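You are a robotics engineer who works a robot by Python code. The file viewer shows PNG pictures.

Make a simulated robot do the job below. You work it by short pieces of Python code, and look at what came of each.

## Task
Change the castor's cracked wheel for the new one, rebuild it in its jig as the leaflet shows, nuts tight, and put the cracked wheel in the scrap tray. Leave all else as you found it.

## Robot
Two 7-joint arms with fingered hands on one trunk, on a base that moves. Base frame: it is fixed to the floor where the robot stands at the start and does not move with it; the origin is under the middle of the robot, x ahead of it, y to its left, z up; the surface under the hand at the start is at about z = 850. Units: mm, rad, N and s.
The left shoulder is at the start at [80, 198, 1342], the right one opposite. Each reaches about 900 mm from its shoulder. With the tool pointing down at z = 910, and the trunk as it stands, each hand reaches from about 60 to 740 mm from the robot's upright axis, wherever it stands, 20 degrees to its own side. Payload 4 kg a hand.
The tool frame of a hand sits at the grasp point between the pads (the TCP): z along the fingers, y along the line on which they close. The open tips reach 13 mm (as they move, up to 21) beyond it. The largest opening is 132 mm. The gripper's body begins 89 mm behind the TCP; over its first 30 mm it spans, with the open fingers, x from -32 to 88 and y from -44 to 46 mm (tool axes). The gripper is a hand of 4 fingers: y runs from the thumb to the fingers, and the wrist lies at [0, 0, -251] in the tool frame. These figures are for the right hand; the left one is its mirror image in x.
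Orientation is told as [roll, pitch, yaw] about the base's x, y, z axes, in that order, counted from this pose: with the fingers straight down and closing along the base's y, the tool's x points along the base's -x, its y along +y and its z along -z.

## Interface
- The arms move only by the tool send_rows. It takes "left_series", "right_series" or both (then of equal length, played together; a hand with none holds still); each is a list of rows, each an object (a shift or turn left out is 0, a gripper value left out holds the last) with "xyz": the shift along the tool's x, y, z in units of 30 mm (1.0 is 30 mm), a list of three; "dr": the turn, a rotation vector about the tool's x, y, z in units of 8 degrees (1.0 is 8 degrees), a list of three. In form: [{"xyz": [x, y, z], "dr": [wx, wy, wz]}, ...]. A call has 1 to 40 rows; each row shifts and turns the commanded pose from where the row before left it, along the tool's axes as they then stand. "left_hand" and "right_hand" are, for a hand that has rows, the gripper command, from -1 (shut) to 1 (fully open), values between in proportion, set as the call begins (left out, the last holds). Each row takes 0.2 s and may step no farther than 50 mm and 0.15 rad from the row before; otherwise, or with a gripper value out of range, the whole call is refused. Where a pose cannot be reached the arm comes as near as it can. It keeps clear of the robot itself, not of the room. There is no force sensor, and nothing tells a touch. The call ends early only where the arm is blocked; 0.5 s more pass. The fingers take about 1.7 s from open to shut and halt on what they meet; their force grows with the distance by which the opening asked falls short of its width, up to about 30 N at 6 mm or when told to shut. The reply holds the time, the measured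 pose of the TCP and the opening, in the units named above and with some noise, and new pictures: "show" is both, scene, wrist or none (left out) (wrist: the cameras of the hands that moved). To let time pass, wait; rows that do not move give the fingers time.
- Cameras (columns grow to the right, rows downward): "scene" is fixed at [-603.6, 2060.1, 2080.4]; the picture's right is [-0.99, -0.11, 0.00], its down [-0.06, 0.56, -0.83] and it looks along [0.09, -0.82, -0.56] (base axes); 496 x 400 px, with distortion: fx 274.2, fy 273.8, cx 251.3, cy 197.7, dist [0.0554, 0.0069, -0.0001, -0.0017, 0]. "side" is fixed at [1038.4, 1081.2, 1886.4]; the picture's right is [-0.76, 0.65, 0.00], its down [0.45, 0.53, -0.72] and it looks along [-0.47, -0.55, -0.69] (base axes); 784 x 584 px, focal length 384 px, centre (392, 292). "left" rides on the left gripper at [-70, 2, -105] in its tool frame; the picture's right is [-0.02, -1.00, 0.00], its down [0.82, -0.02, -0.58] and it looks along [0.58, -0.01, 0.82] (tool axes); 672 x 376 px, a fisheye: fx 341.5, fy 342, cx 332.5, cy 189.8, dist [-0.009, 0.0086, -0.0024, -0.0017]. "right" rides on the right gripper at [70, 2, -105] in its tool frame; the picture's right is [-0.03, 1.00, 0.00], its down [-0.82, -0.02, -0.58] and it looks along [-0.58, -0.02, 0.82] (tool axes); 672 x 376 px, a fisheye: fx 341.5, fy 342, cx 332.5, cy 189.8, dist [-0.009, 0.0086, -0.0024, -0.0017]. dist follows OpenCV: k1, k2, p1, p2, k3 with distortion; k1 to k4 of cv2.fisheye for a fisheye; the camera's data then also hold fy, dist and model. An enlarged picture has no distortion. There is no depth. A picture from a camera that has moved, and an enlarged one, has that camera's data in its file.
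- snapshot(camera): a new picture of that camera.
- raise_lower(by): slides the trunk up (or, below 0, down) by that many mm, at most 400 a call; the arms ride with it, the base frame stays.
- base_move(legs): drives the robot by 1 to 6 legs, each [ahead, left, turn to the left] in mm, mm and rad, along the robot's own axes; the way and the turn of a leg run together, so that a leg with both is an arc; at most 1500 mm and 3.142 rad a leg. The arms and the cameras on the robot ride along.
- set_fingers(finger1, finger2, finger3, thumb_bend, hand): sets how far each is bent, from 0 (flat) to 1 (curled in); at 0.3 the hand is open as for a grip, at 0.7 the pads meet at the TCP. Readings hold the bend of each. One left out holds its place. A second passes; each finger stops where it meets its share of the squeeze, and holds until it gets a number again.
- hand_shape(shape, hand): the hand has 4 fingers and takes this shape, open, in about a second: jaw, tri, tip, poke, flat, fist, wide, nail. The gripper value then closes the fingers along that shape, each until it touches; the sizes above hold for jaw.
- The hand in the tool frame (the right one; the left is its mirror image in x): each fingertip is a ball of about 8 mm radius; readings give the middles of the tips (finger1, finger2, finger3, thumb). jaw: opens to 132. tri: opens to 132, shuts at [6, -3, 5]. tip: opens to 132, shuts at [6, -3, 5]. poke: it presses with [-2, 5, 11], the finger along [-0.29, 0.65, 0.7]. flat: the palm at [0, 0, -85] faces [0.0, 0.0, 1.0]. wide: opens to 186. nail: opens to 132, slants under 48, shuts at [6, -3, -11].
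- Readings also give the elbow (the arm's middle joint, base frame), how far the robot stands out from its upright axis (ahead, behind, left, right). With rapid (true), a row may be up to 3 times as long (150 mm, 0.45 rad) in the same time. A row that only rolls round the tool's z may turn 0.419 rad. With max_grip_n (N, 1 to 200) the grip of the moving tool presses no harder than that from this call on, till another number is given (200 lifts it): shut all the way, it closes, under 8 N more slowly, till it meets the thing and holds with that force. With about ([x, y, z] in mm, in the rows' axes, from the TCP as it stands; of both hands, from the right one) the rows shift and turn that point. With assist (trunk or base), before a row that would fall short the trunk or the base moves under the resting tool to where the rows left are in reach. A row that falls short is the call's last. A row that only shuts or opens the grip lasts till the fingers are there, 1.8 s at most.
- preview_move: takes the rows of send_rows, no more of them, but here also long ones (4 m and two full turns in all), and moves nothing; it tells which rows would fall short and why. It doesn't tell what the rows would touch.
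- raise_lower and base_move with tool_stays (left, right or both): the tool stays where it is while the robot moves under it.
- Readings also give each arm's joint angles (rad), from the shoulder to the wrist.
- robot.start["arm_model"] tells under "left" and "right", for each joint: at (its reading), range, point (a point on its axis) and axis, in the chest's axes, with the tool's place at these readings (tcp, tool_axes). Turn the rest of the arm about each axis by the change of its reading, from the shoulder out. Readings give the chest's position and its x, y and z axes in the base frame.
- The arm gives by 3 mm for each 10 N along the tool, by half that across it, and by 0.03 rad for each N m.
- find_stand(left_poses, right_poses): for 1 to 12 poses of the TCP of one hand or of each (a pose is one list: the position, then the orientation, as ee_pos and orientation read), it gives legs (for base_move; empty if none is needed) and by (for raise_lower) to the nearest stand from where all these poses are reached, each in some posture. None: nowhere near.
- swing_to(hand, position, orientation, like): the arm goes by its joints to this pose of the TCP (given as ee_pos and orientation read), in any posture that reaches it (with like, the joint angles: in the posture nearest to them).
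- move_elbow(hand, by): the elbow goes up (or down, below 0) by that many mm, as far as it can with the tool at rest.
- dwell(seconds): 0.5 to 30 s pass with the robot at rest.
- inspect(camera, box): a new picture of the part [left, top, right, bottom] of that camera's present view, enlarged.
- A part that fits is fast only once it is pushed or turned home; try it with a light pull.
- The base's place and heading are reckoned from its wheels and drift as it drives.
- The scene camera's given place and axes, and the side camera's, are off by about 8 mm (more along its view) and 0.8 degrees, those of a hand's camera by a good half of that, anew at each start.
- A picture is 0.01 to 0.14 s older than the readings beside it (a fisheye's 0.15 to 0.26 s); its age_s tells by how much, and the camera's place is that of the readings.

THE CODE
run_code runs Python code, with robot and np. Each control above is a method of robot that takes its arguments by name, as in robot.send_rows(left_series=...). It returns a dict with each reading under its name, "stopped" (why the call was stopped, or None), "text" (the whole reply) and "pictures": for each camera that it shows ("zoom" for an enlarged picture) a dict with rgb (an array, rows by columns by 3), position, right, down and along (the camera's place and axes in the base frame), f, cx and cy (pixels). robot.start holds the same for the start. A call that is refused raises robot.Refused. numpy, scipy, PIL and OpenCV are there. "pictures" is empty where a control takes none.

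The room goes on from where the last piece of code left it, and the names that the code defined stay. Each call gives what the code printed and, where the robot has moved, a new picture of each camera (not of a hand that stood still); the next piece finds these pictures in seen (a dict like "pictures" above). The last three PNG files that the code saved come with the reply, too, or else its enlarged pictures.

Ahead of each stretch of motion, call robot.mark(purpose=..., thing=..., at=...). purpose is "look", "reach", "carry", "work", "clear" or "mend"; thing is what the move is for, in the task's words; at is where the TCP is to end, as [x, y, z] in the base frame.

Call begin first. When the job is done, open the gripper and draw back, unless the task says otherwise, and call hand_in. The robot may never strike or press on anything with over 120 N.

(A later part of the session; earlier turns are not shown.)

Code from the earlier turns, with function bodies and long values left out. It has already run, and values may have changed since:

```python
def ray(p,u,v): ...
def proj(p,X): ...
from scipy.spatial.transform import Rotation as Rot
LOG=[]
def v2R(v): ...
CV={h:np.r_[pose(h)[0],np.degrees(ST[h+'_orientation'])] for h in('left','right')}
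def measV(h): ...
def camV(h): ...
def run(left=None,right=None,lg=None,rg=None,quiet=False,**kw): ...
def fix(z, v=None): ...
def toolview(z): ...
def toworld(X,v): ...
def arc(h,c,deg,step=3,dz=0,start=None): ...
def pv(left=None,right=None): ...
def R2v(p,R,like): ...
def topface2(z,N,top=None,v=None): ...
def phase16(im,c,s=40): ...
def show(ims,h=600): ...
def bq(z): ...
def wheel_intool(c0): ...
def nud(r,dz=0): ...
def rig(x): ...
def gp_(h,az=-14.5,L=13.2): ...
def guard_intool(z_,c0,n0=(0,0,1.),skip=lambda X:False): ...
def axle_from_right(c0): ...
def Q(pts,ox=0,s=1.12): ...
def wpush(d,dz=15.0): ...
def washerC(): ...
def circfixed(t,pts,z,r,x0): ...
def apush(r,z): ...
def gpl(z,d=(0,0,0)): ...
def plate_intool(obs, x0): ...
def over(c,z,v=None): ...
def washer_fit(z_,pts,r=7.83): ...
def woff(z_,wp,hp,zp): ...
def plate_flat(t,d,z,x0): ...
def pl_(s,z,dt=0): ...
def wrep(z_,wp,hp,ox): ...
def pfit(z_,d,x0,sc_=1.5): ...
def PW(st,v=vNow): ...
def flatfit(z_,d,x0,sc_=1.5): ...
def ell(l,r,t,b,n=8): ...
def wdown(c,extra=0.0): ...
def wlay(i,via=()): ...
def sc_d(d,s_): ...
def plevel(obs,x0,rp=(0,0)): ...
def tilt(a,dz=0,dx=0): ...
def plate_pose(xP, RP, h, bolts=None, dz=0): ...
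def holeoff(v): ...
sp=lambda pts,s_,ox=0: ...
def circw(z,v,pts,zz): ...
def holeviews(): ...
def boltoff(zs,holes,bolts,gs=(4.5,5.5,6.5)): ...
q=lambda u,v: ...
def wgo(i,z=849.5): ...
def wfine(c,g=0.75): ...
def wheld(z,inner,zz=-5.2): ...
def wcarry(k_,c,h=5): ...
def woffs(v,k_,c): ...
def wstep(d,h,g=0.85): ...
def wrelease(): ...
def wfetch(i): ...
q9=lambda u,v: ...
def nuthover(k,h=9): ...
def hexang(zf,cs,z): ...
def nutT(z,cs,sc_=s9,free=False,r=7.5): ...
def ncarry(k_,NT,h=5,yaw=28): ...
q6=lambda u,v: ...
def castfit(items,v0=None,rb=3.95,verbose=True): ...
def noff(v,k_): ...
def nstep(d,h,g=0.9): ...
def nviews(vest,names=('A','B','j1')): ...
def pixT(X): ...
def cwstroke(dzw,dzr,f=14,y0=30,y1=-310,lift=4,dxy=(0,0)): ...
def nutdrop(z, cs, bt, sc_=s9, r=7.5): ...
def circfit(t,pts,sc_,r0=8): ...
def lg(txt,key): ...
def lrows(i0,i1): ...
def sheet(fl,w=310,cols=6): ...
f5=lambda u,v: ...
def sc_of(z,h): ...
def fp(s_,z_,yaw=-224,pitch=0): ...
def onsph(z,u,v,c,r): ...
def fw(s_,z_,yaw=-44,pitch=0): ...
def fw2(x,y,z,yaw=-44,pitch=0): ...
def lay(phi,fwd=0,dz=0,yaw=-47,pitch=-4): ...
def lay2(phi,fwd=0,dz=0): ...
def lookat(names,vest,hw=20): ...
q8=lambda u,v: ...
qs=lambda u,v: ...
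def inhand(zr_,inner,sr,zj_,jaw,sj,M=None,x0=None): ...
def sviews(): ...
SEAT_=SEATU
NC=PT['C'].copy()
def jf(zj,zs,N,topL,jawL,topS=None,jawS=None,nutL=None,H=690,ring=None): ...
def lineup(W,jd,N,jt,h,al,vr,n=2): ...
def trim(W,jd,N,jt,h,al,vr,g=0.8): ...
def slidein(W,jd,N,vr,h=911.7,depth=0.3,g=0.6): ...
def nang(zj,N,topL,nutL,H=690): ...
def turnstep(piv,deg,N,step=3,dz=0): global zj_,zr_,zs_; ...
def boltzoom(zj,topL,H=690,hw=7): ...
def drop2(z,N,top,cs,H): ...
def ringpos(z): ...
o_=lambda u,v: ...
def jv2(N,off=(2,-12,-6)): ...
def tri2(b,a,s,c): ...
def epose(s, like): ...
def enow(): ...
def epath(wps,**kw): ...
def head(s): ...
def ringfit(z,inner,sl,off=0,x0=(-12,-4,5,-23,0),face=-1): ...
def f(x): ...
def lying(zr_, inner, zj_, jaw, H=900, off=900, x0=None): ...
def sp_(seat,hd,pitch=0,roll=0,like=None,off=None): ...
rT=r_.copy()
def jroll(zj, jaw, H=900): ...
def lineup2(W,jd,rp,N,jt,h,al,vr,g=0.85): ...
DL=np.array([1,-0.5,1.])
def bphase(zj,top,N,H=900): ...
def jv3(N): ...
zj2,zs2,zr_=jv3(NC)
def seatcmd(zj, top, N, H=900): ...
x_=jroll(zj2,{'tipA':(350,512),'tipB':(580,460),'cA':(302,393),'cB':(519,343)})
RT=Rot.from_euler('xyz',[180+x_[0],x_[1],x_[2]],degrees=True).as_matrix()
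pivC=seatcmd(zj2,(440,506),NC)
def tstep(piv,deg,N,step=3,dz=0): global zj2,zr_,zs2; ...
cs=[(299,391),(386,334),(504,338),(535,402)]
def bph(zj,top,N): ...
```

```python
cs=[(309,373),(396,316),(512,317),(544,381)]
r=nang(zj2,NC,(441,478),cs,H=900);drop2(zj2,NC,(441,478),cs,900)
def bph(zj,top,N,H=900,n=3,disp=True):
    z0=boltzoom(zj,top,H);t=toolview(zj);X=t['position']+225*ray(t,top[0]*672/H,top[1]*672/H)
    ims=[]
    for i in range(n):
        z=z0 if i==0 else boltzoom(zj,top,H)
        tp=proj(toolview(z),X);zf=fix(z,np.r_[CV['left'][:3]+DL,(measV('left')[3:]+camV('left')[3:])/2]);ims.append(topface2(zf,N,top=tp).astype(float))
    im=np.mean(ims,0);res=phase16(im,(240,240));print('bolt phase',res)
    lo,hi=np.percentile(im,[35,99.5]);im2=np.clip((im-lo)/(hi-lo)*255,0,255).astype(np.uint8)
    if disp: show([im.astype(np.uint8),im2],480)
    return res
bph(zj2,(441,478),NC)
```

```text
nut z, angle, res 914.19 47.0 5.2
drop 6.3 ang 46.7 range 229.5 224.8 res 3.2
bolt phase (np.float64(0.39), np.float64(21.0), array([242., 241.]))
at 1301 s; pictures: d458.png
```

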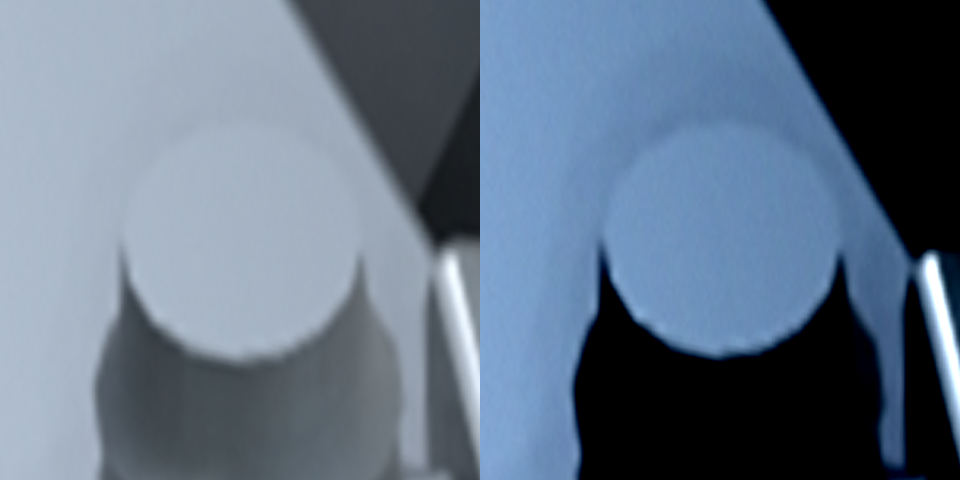

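```python
pv_=seatcmd(zj2,(441,478),NC);print((NC-pv_).round(1));pivC=(pivC+pv_)/2
robot.mark(purpose='work',thing='nut C (tighten with the spanner)',at=[float(a) for a in arc('left',pivC,-14,99)[-1][:3]])
tstep(pivC,-14,NC,2.8)
```

```text
bolt top in tool [131.3  -4.3  -7.4] model [131.7  -3.9  -8.1]
[1.1 0.  0.8]
1303.0 l cmd [ 674.   141.5  916.6   -6.1   -2.1 -105.4] err [ 2.61 -1.76  1.2  -0.06 -0.26  0.28] camerr [ 3.   -1.58 -1.05 -0.12 -0.25  0.37] w 15.8 q [-0.117, -0.408, 1.679, 0.651, 1.229, -2.759, 1.066] chestz 1265.6
[[-17.8, 14.5, 5.9], [18.3, 10.9, 7.3], [18.5, -14.0, 6.4], [-19.6, -17.2, 6.1]]
at 1303 s; pictures: scene, left, side, d459.png, d460.png
```

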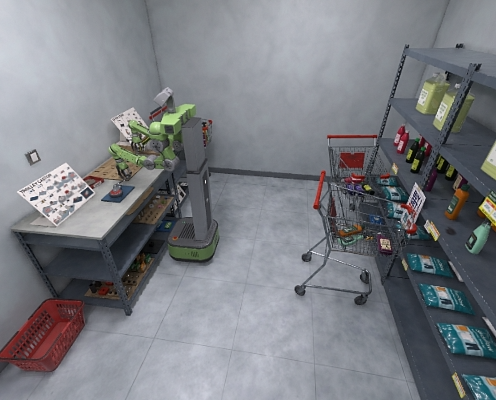

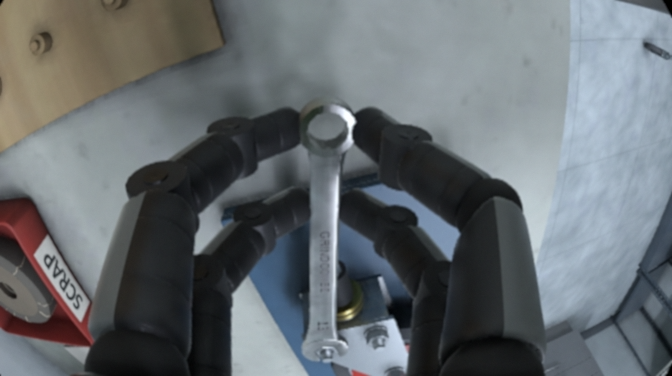

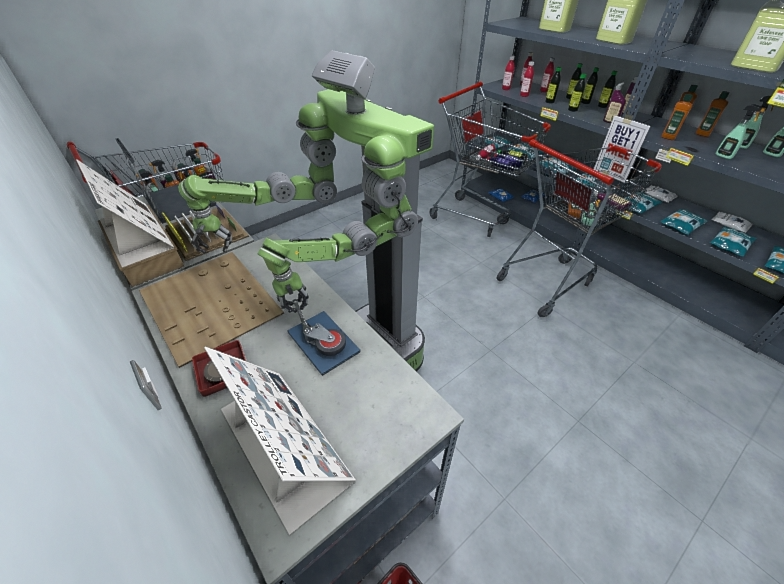

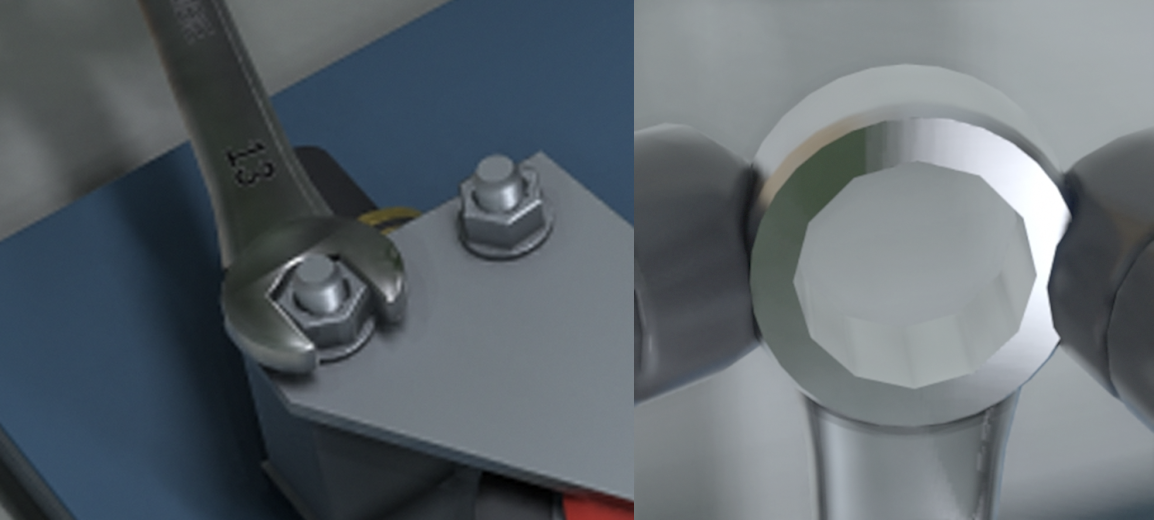

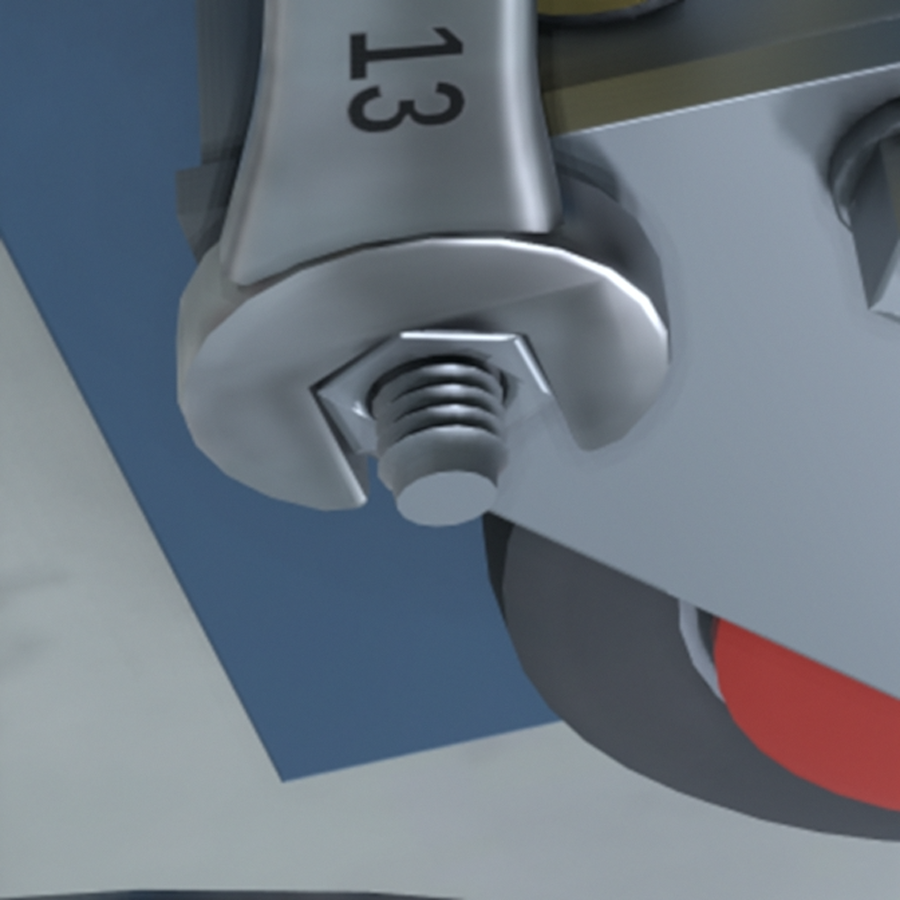

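```python
cs=[(317,391),(401,335),(518,337),(551,397)]
r=nang(zj2,NC,(446,498),cs,H=900);drop2(zj2,NC,(446,498),cs,900)
bph(zj2,(446,498),NC)
```

```text
nut z, angle, res 914.14 33.0 3.5
drop 6.37 ang 32.7 range 230.1 223.7 res 1.4
bolt phase (np.float64(0.2), np.float64(18.9), array([239., 239.]))
at 1303 s; pictures: d461.png
```

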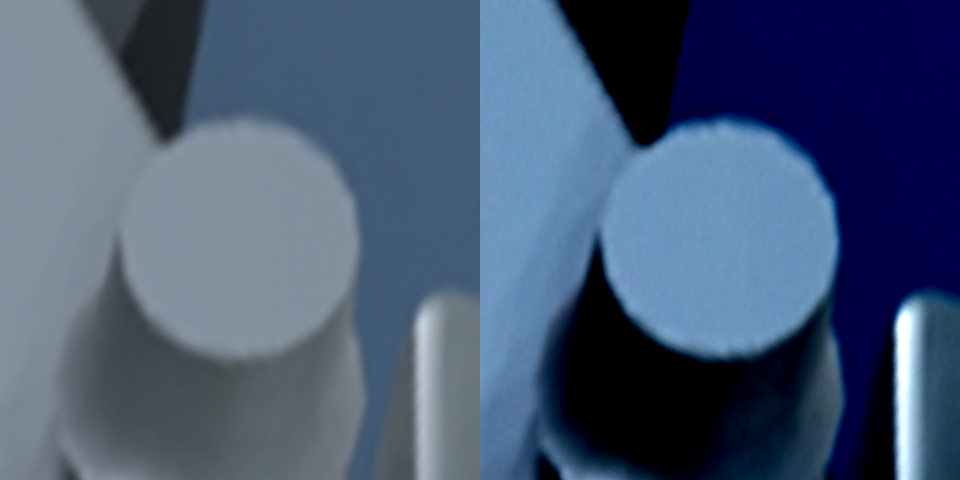

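```python
pv_=seatcmd(zj2,(446,498),NC);print((NC-pv_).round(1));pivC=(pivC+pv_)/2-[0.3,0.3,0]
robot.mark(purpose='work',thing='nut C (tighten with the spanner)',at=[float(a) for a in arc('left',pivC,-16,99)[-1][:3]])
tstep(pivC,-16,NC,2.7)
```

```text
bolt top in tool [131.7  -4.7  -8.3] model [131.7  -3.9  -8.1]
[ 1.3 -0.6 -0.1]
1304.9 l cmd [ 640.   155.   916.6   -6.1   -2.1 -121.4] err [ 0.53 -0.44 -0.9   0.23  0.03  0.13] camerr [ 2.58 -0.37 -2.18  0.1  -0.15  0.07] w 16.2 q [-0.11, -0.606, 1.684, 0.88, 1.3, -2.878, 0.871] chestz 1270.1
[[-18.2, 15.7, 4.8], [18.4, 11.8, 5.8], [18.3, -11.6, 5.5], [-17.7, -16.1, 4.9]]
at 1305 s; pictures: scene, left, side, d462.png, d463.png
```

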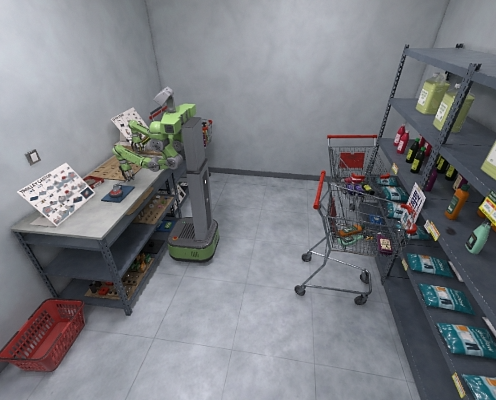

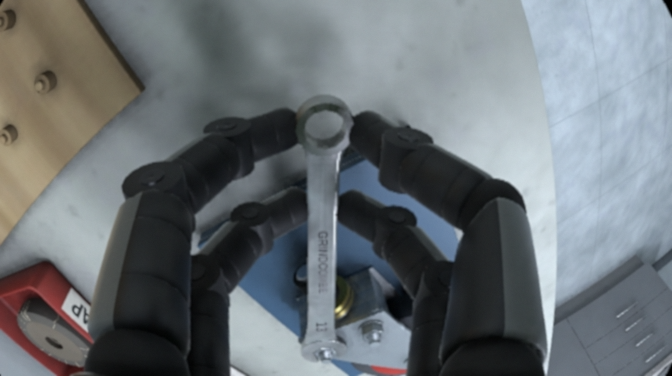

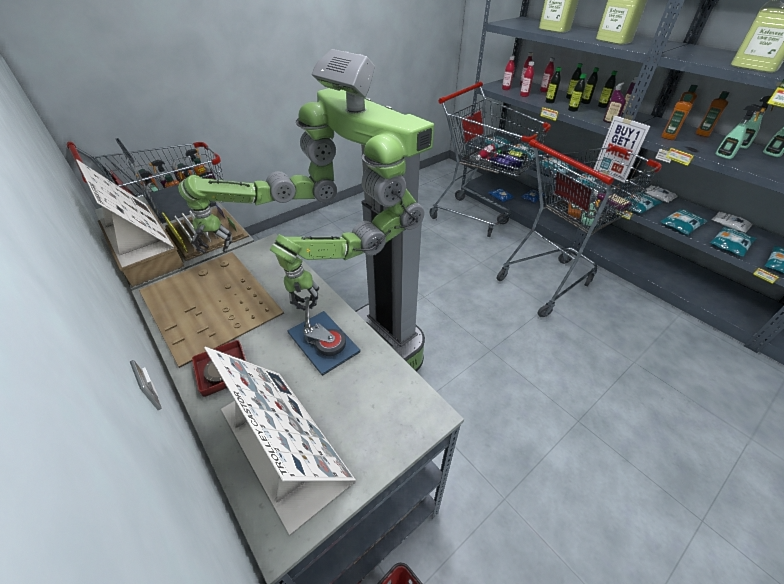

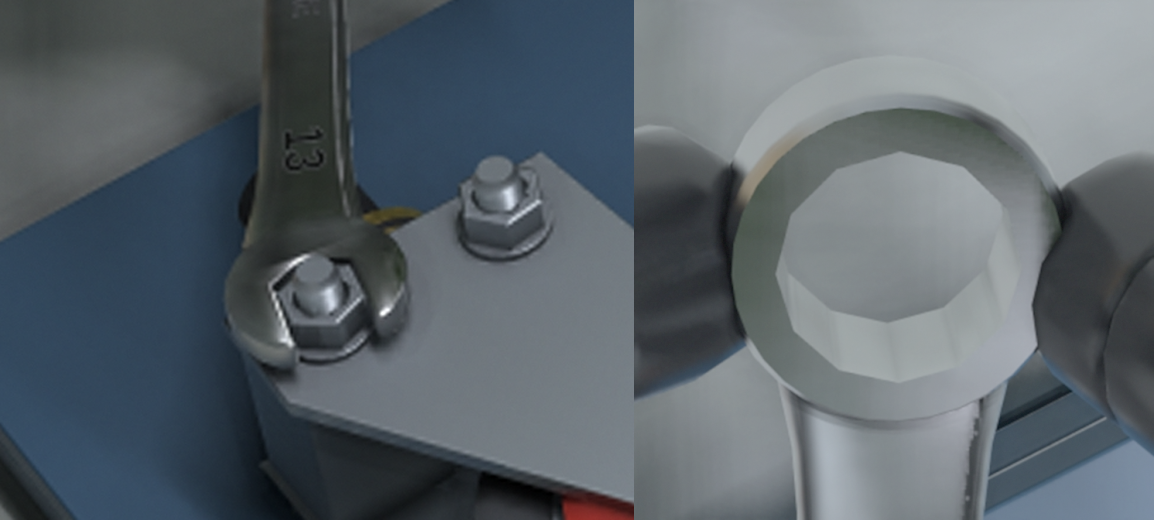

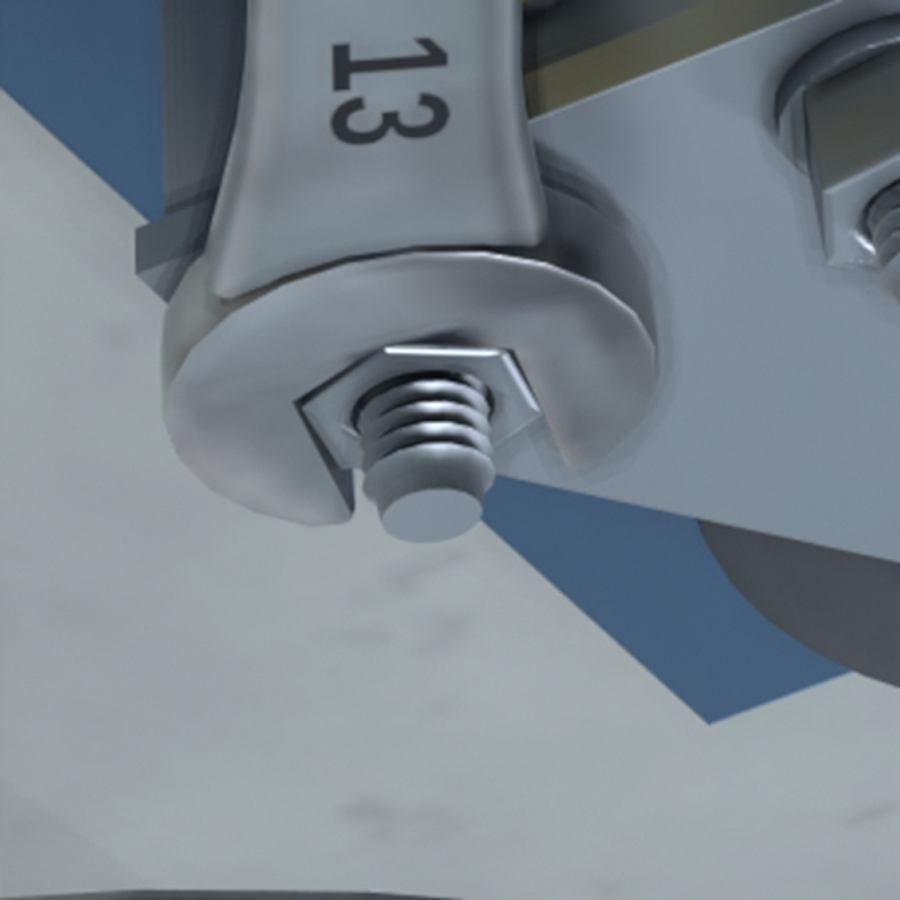

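```python
cs=[(301,404),(386,348),(503,351),(538,412)]
r=nang(zj2,NC,(432,515),cs,H=900);drop2(zj2,NC,(432,515),cs,900)
bph(zj2,(432,515),NC);pv_=seatcmd(zj2,(432,515),NC);print((NC-pv_).round(1))
```

```text
nut z, angle, res 913.96 17.2 3.4
drop 6.5 ang 16.6 range 228.6 222.1 res 1.7
bolt phase (np.float64(0.41), np.float64(18.0), array([242., 239.]))
bolt top in tool [132.1  -3.9  -9.1] model [131.7  -3.9  -8.1]
[ 0.2 -0.4 -0.8]
at 1305 s; pictures: d464.png
```

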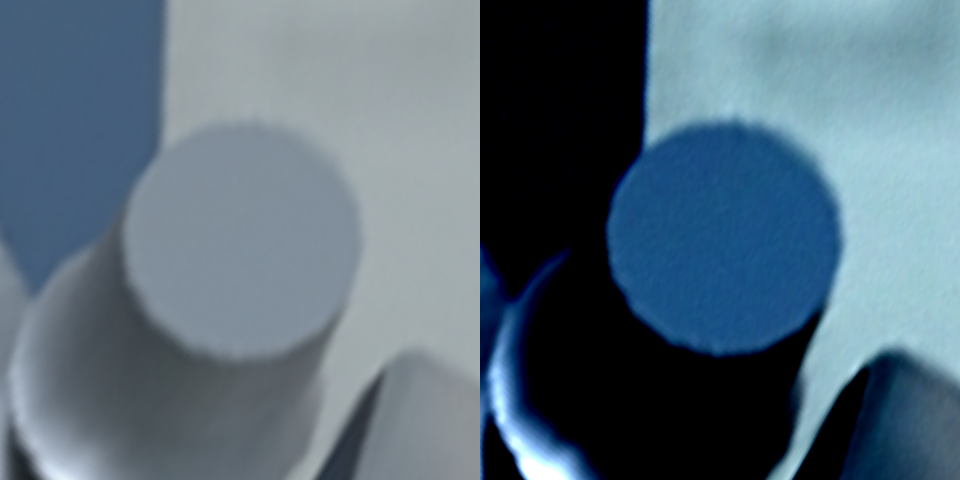

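```python
pivC=(pivC+pv_)/2
robot.mark(purpose='work',thing='nut C (tighten with the spanner)',at=[float(a) for a in arc('left',pivC,-13,99)[-1][:3]])
tstep(pivC,-13,NC,2.6,dz=0.7)
```

```text
1306.2 l cmd [ 615.9  172.8  917.3   -6.1   -2.1 -134.4] err [ 9.77 -8.9  -1.5   0.29 -0.14  5.45] camerr [12.76 -7.99 -3.23  0.25 -0.25  5.43] w 16.6 q [-0.098, -0.688, 1.682, 0.965, 1.285, -2.878, 0.719] chestz 1274.3
[[-18.0, 13.9, 6.2], [18.0, 11.2, 6.4], [18.3, -12.9, 6.0], [-19.1, -18.3, 6.5]]
at 1306 s; pictures: scene, left, side, d465.png, d466.png
```

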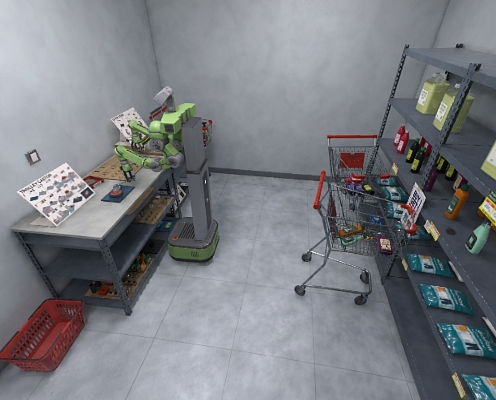

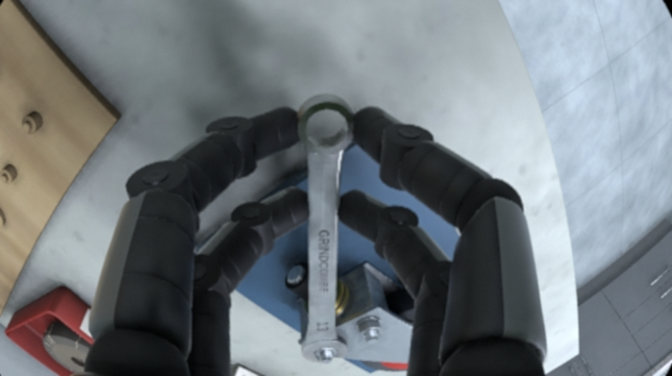

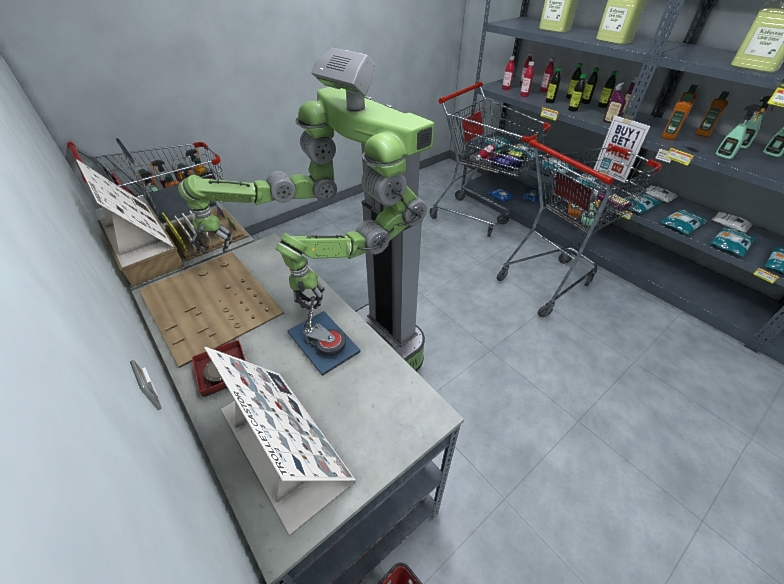

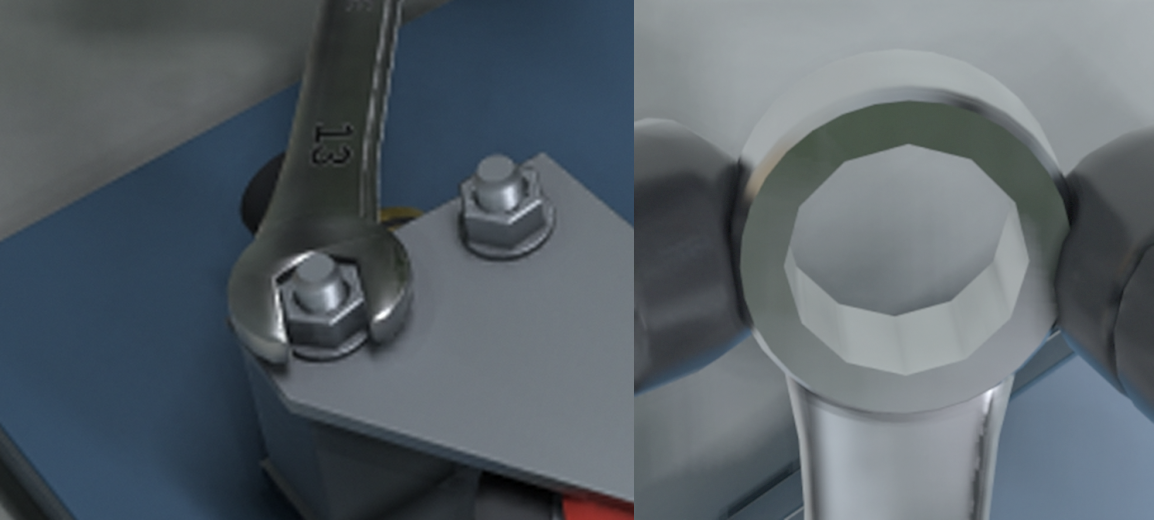

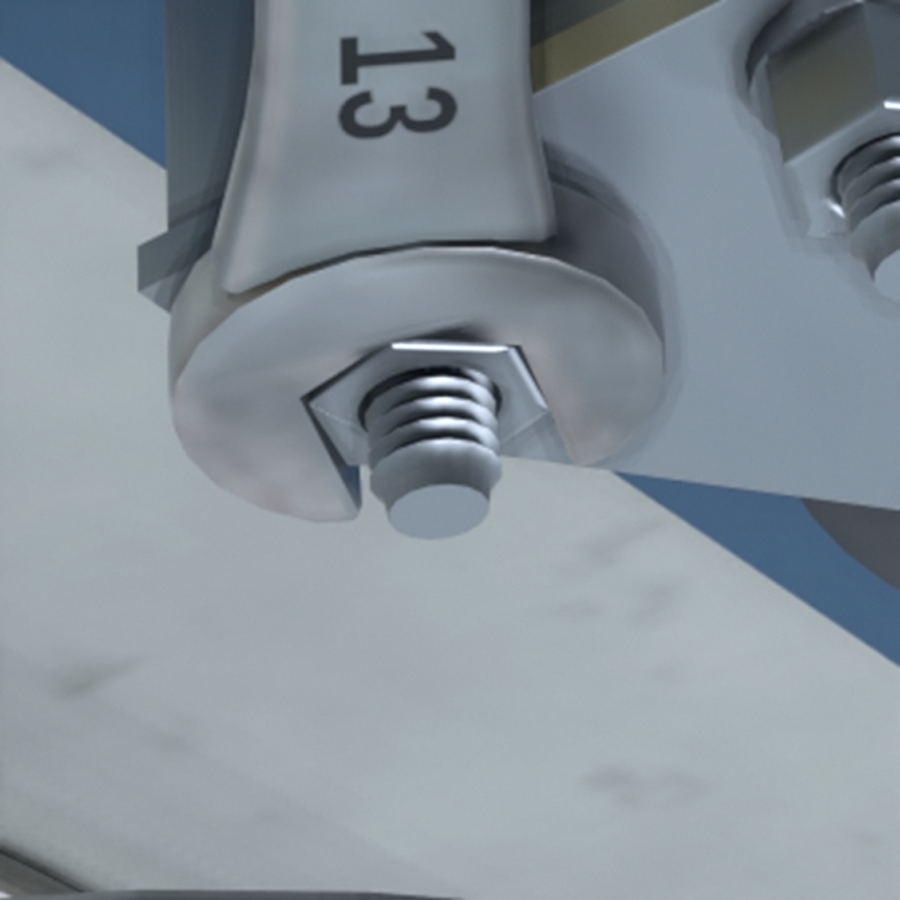

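```python
print(LOG[-1]);cs=[(308,400),(393,343),(511,346),(547,407)]
print(measV('left').round(1),camV('left').round(1))
cv0=CV['left'].copy();CV['left']=measV('left')
r=nang(zj2,NC,(439,511),cs,H=900);drop2(zj2,NC,(439,511),cs,900)
bph(zj2,(439,511),NC,disp=False);pv_=seatcmd(zj2,(439,511),NC);print((NC-pv_).round(1))
```

```text
time_s: 1306.2
left_ee_pos: [625.7, 163.9, 915.8]
left_orientation: [-0.101, -0.039, -2.251]
left_grip_width: 16.6
left_shape: fingers
left_bend: [0.66, 0.68, 0.67, 0.65]
left_fingertips: [[-18.0, 13.9, 6.2], [18.0, 11.2, 6.4], [18.3, -12.9, 6.0], [-19.1, -18.3, 6.5]]
left_joint angles: [-0.098, -0.688, 1.682, 0.965, 1.285, -2.878, 0.719]
left_elbow: [355.7, 185.1, 1083.4]
left hand out of reach, approached as far as the arm can: row 4 (row 4: joint 3, 6 at its end (1 is at the shoulder); short by 8.0 mm and 0.052 rad)
right_ee_pos: [772.9, -293.6, 963.6]
right_orientation: [-0.007, 0.075, -2.179]
right_grip_width: 61.3
right_shape: nail
right_bend: [0.52, 0.52, 0.52, 0.4]
right_fingertips: [[18.5, 38.4, -1.6], [-18.0, 38.7, -2.0], [-18.1, -39.2, -2.0], [18.8, -39.2, -1.5]]
right_joint angles: [0.222, 0.033, 1.56, 0.323, 1.002, -2.424, 1.332]
right_elbow: [467.4, -240.7, 1144.3]
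left joints allow a turn about the tool's z of: [3.665, -2.269]
trunk travel left (down, up): [-688.0, 152.0]
robot x, y, heading: [223.8, -7.2, -0.011]
stands out: [628.0, 275.0, 275.0, 365.0]
chest position: [223.9, -6.0, 1274.3]
chest axes: [[1.0, -0.0042, -0.0023], [0.0042, 1.0, 0.0009], [0.0023, -0.0009, 1.0]]
[ 625.7  163.9  915.8   -5.8   -2.2 -129. ] [ 628.7  164.8  914.1   -5.8   -2.3 -129. ]
nut z, angle, res 913.91 9.7 1.9
drop 6.49 ang 9.2 range 226.8 220.9 res 1.3
bolt phase (np.float64(0.27), np.float64(18.4), array([242., 240.]))
bolt top in tool [132.   -4.3  -8.9] model [131.6  -3.8  -8.1]
[0.4 0.3 0.4]
at 1306 s; pictures: 4583_zoom.png, 4586_zoom.png, 4589_zoom.png
```

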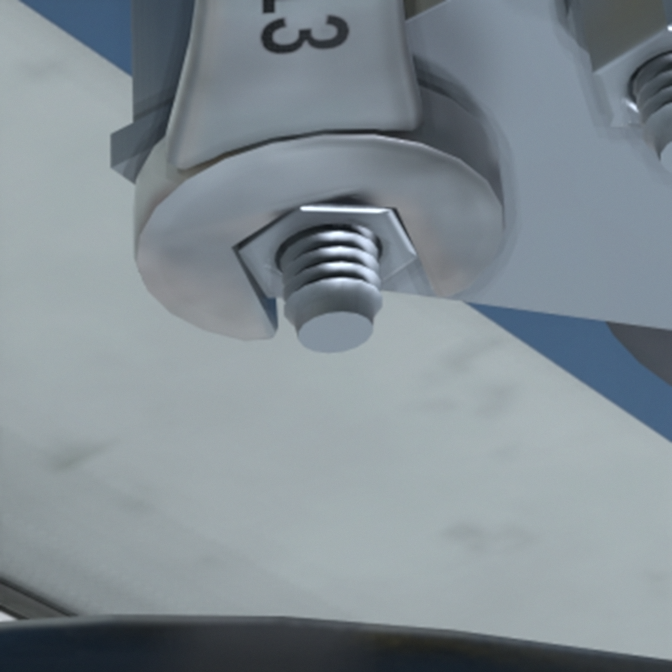

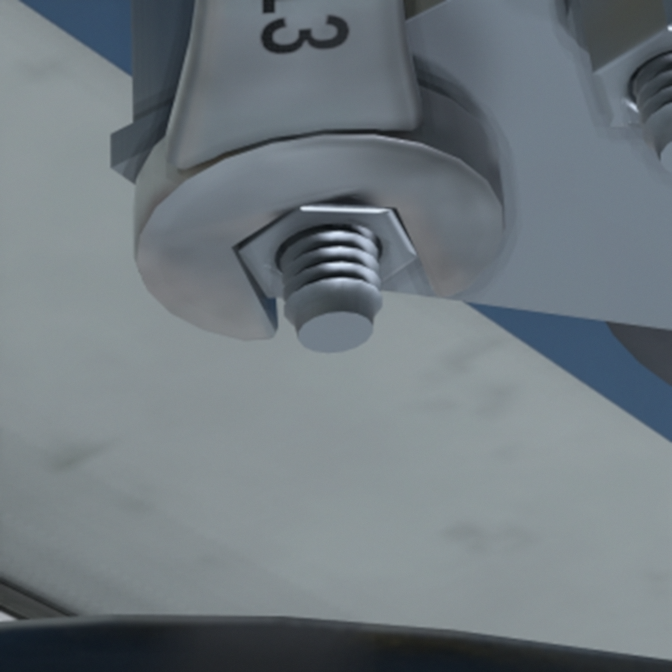

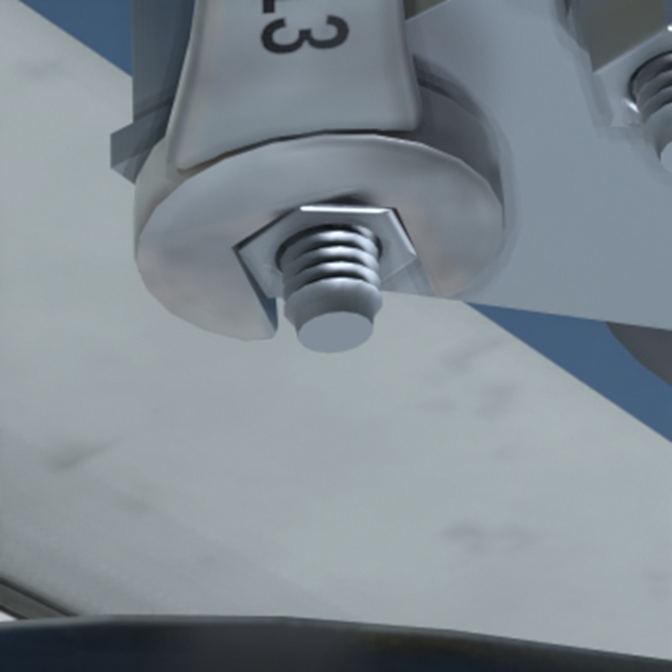

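```python
pivC=pv_.copy()
def arcroll(piv,deg,roll,step=2.6,dz=0):
    p=arc('left',piv,deg,step,dz=dz);out=[];like=CV['left']
    for i,v in enumerate(p):
        f_=(i+1)/len(p);R=v2R(v);ax=R@RT[:,0];D=Rot.from_rotvec(-ax*np.radians(roll*f_)).as_matrix();s_=toworld(rT,v)
        like=R2v(s_+D@(v[:3]-s_),D@R,v);out.append(like)
    return out
for rl in (0,2,4,6):
    p=arcroll(pivC,-16,rl);print(rl,p[-1].round(1));pv(left=p)
```

```text
0 [ 599.9  190.2  915.8   -5.8   -2.2 -145. ]
every row is in reach
2 [ 599.8  190.3  915.9   -3.8   -2.3 -145. ]
every row is in reach
4 [ 599.7  190.4  915.9   -1.8   -2.3 -145.1]
every row is in reach
6 [ 599.6  190.6  916.     0.2   -2.3 -145.2]
every row is in reach
at 1306 s; pictures: scene, side
```

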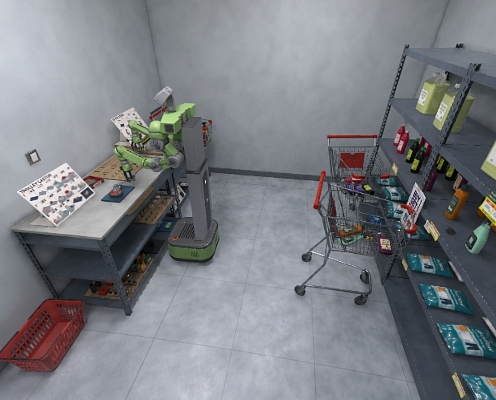

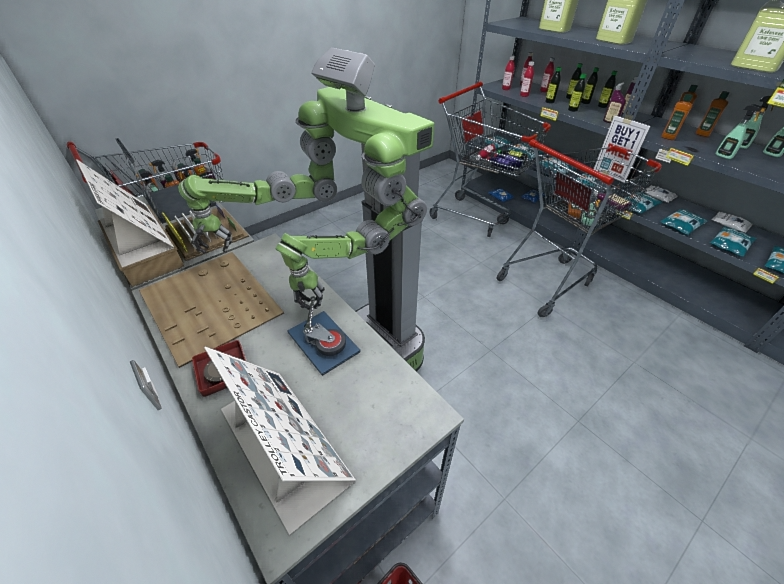

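```python
p=arcroll(pivC,-11,3,2.2,dz=0.5)
robot.mark(purpose='work',thing='nut C (tighten with the spanner)',at=[float(a) for a in p[-1][:3]])
def run2(p,N):
    global zj2,zs2,zr_
    r=run(left=p+[p[-1]]*2)
    if 'out of reach' in r['text']: print([l for l in r['text'].split('\n') if 'out of reach' in l]);CV['left']=measV('left')
    zj2,zs2,zr_=jv3(N)
run2(p,NC)
```

```text
1307.8 l cmd [ 607.   181.4  916.4   -2.8   -2.3 -140.1] err [ 1.49 -0.38 -0.21 -0.25  0.08 -0.2 ] camerr [ 2.83  0.77 -0.11 -0.22 -0.06 -0.21] w 16.2 q [-0.038, -0.808, 1.648, 1.164, 1.293, -2.875, 0.464] chestz 1274.3
[[-17.9, 15.2, 6.1], [18.0, 11.2, 6.4], [18.3, -12.9, 6.0], [-19.8, -16.5, 4.8]]
at 1308 s; pictures: scene, left, side, d467.png, d468.png
```

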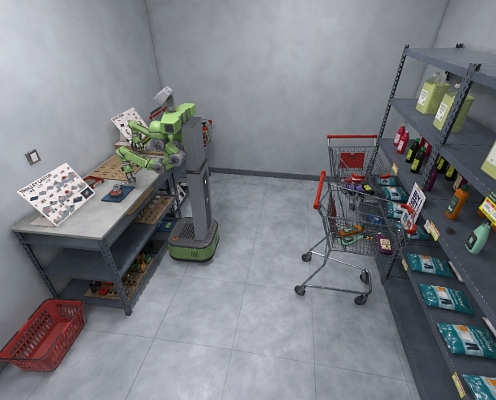

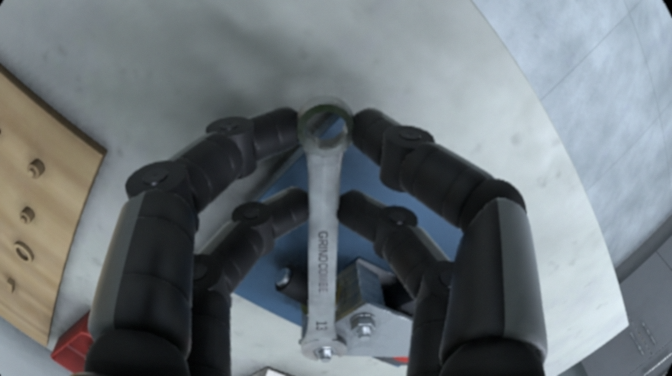

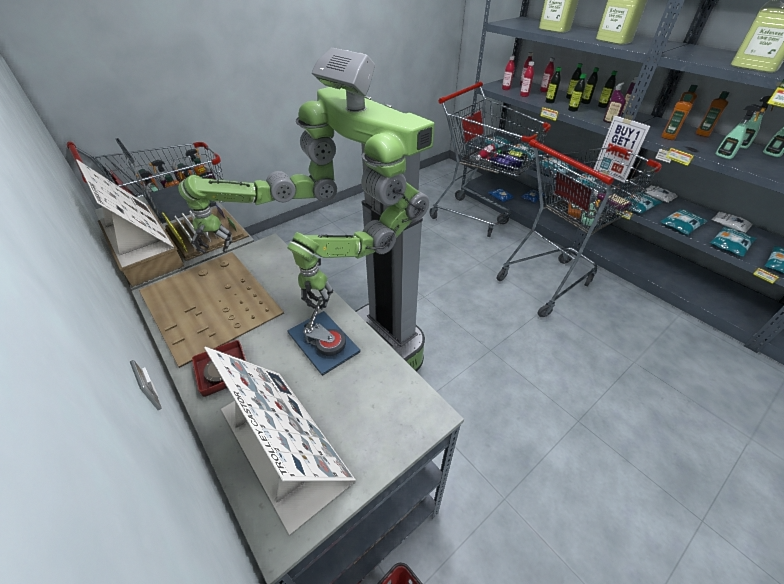

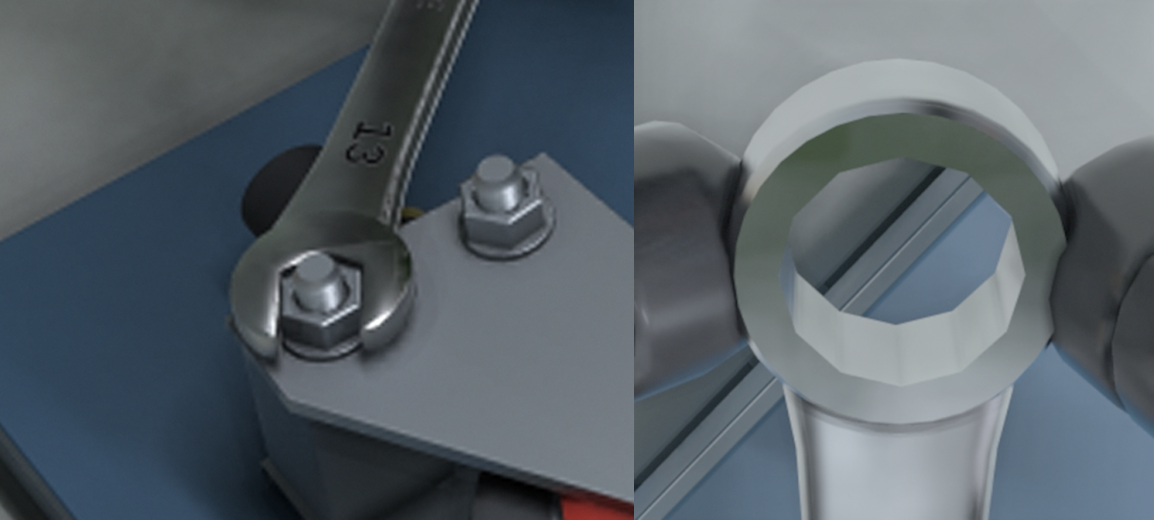

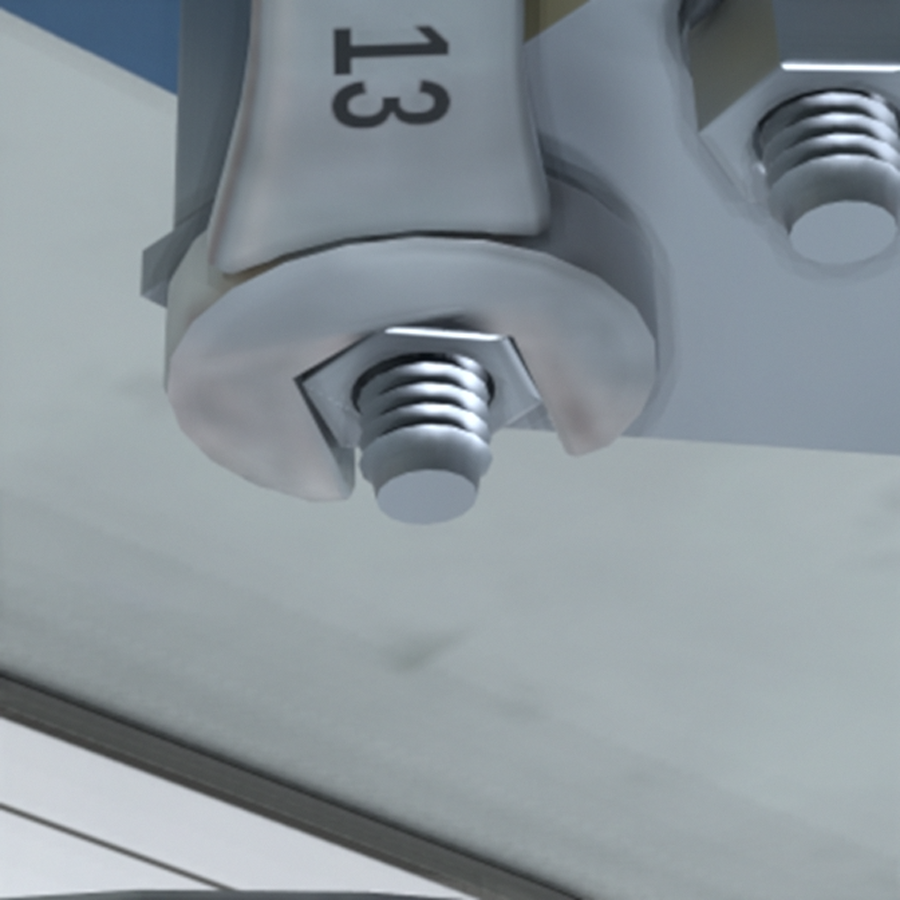

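```python
cs=[(299,382),(387,329),(505,337),(538,401)]
r=nang(zj2,NC,(426,497),cs,H=900);drop2(zj2,NC,(426,497),cs,900)
bph(zj2,(426,497),NC);pv_=seatcmd(zj2,(426,497),NC);print((NC-pv_).round(1))
```

```text
nut z, angle, res 914.01 58.0 3.1
drop 6.39 ang 57.6 range 226.8 221.8 res 2.3
bolt phase (np.float64(0.36), np.float64(17.5), array([239., 241.]))
bolt top in tool [131.7  -3.5  -8.3] model [131.6  -3.4  -8.2]
[0.5 0.7 0.7]
at 1308 s; pictures: d469.png
```

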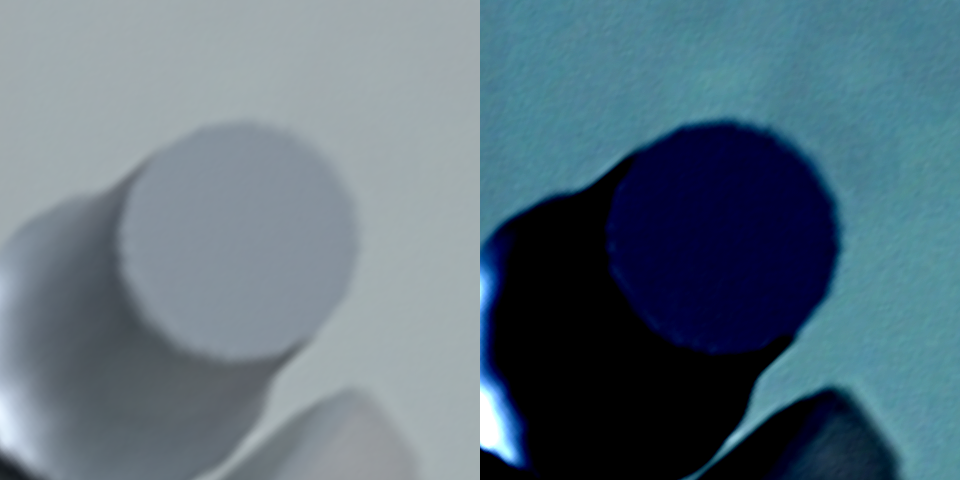

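```python
pivC=(pivC+pv_)/2;p=arcroll(pivC,-5.5,2,1.4)
robot.mark(purpose='work',thing='nut C (tighten with the spanner)',at=[float(a) for a in p[-1][:3]])
if pv(left=p): run2(p,NC)
```

```text
every row is in reach
1309.2 l cmd [ 599.   191.4  916.5   -0.8   -2.3 -145.6] err [ 0.18  0.18 -0.08 -0.13  0.21 -0.08] camerr [ 2.    0.81 -0.76 -0.1   0.15 -0.06] w 16.2 q [0.014, -0.846, 1.606, 1.269, 1.319, -2.876, 0.332] chestz 1274.3
[[-17.9, 15.2, 6.1], [18.0, 11.2, 6.4], [18.3, -12.9, 6.0], [-19.8, -16.5, 4.8]]
at 1309 s; pictures: scene, left, side, d470.png, d471.png
```

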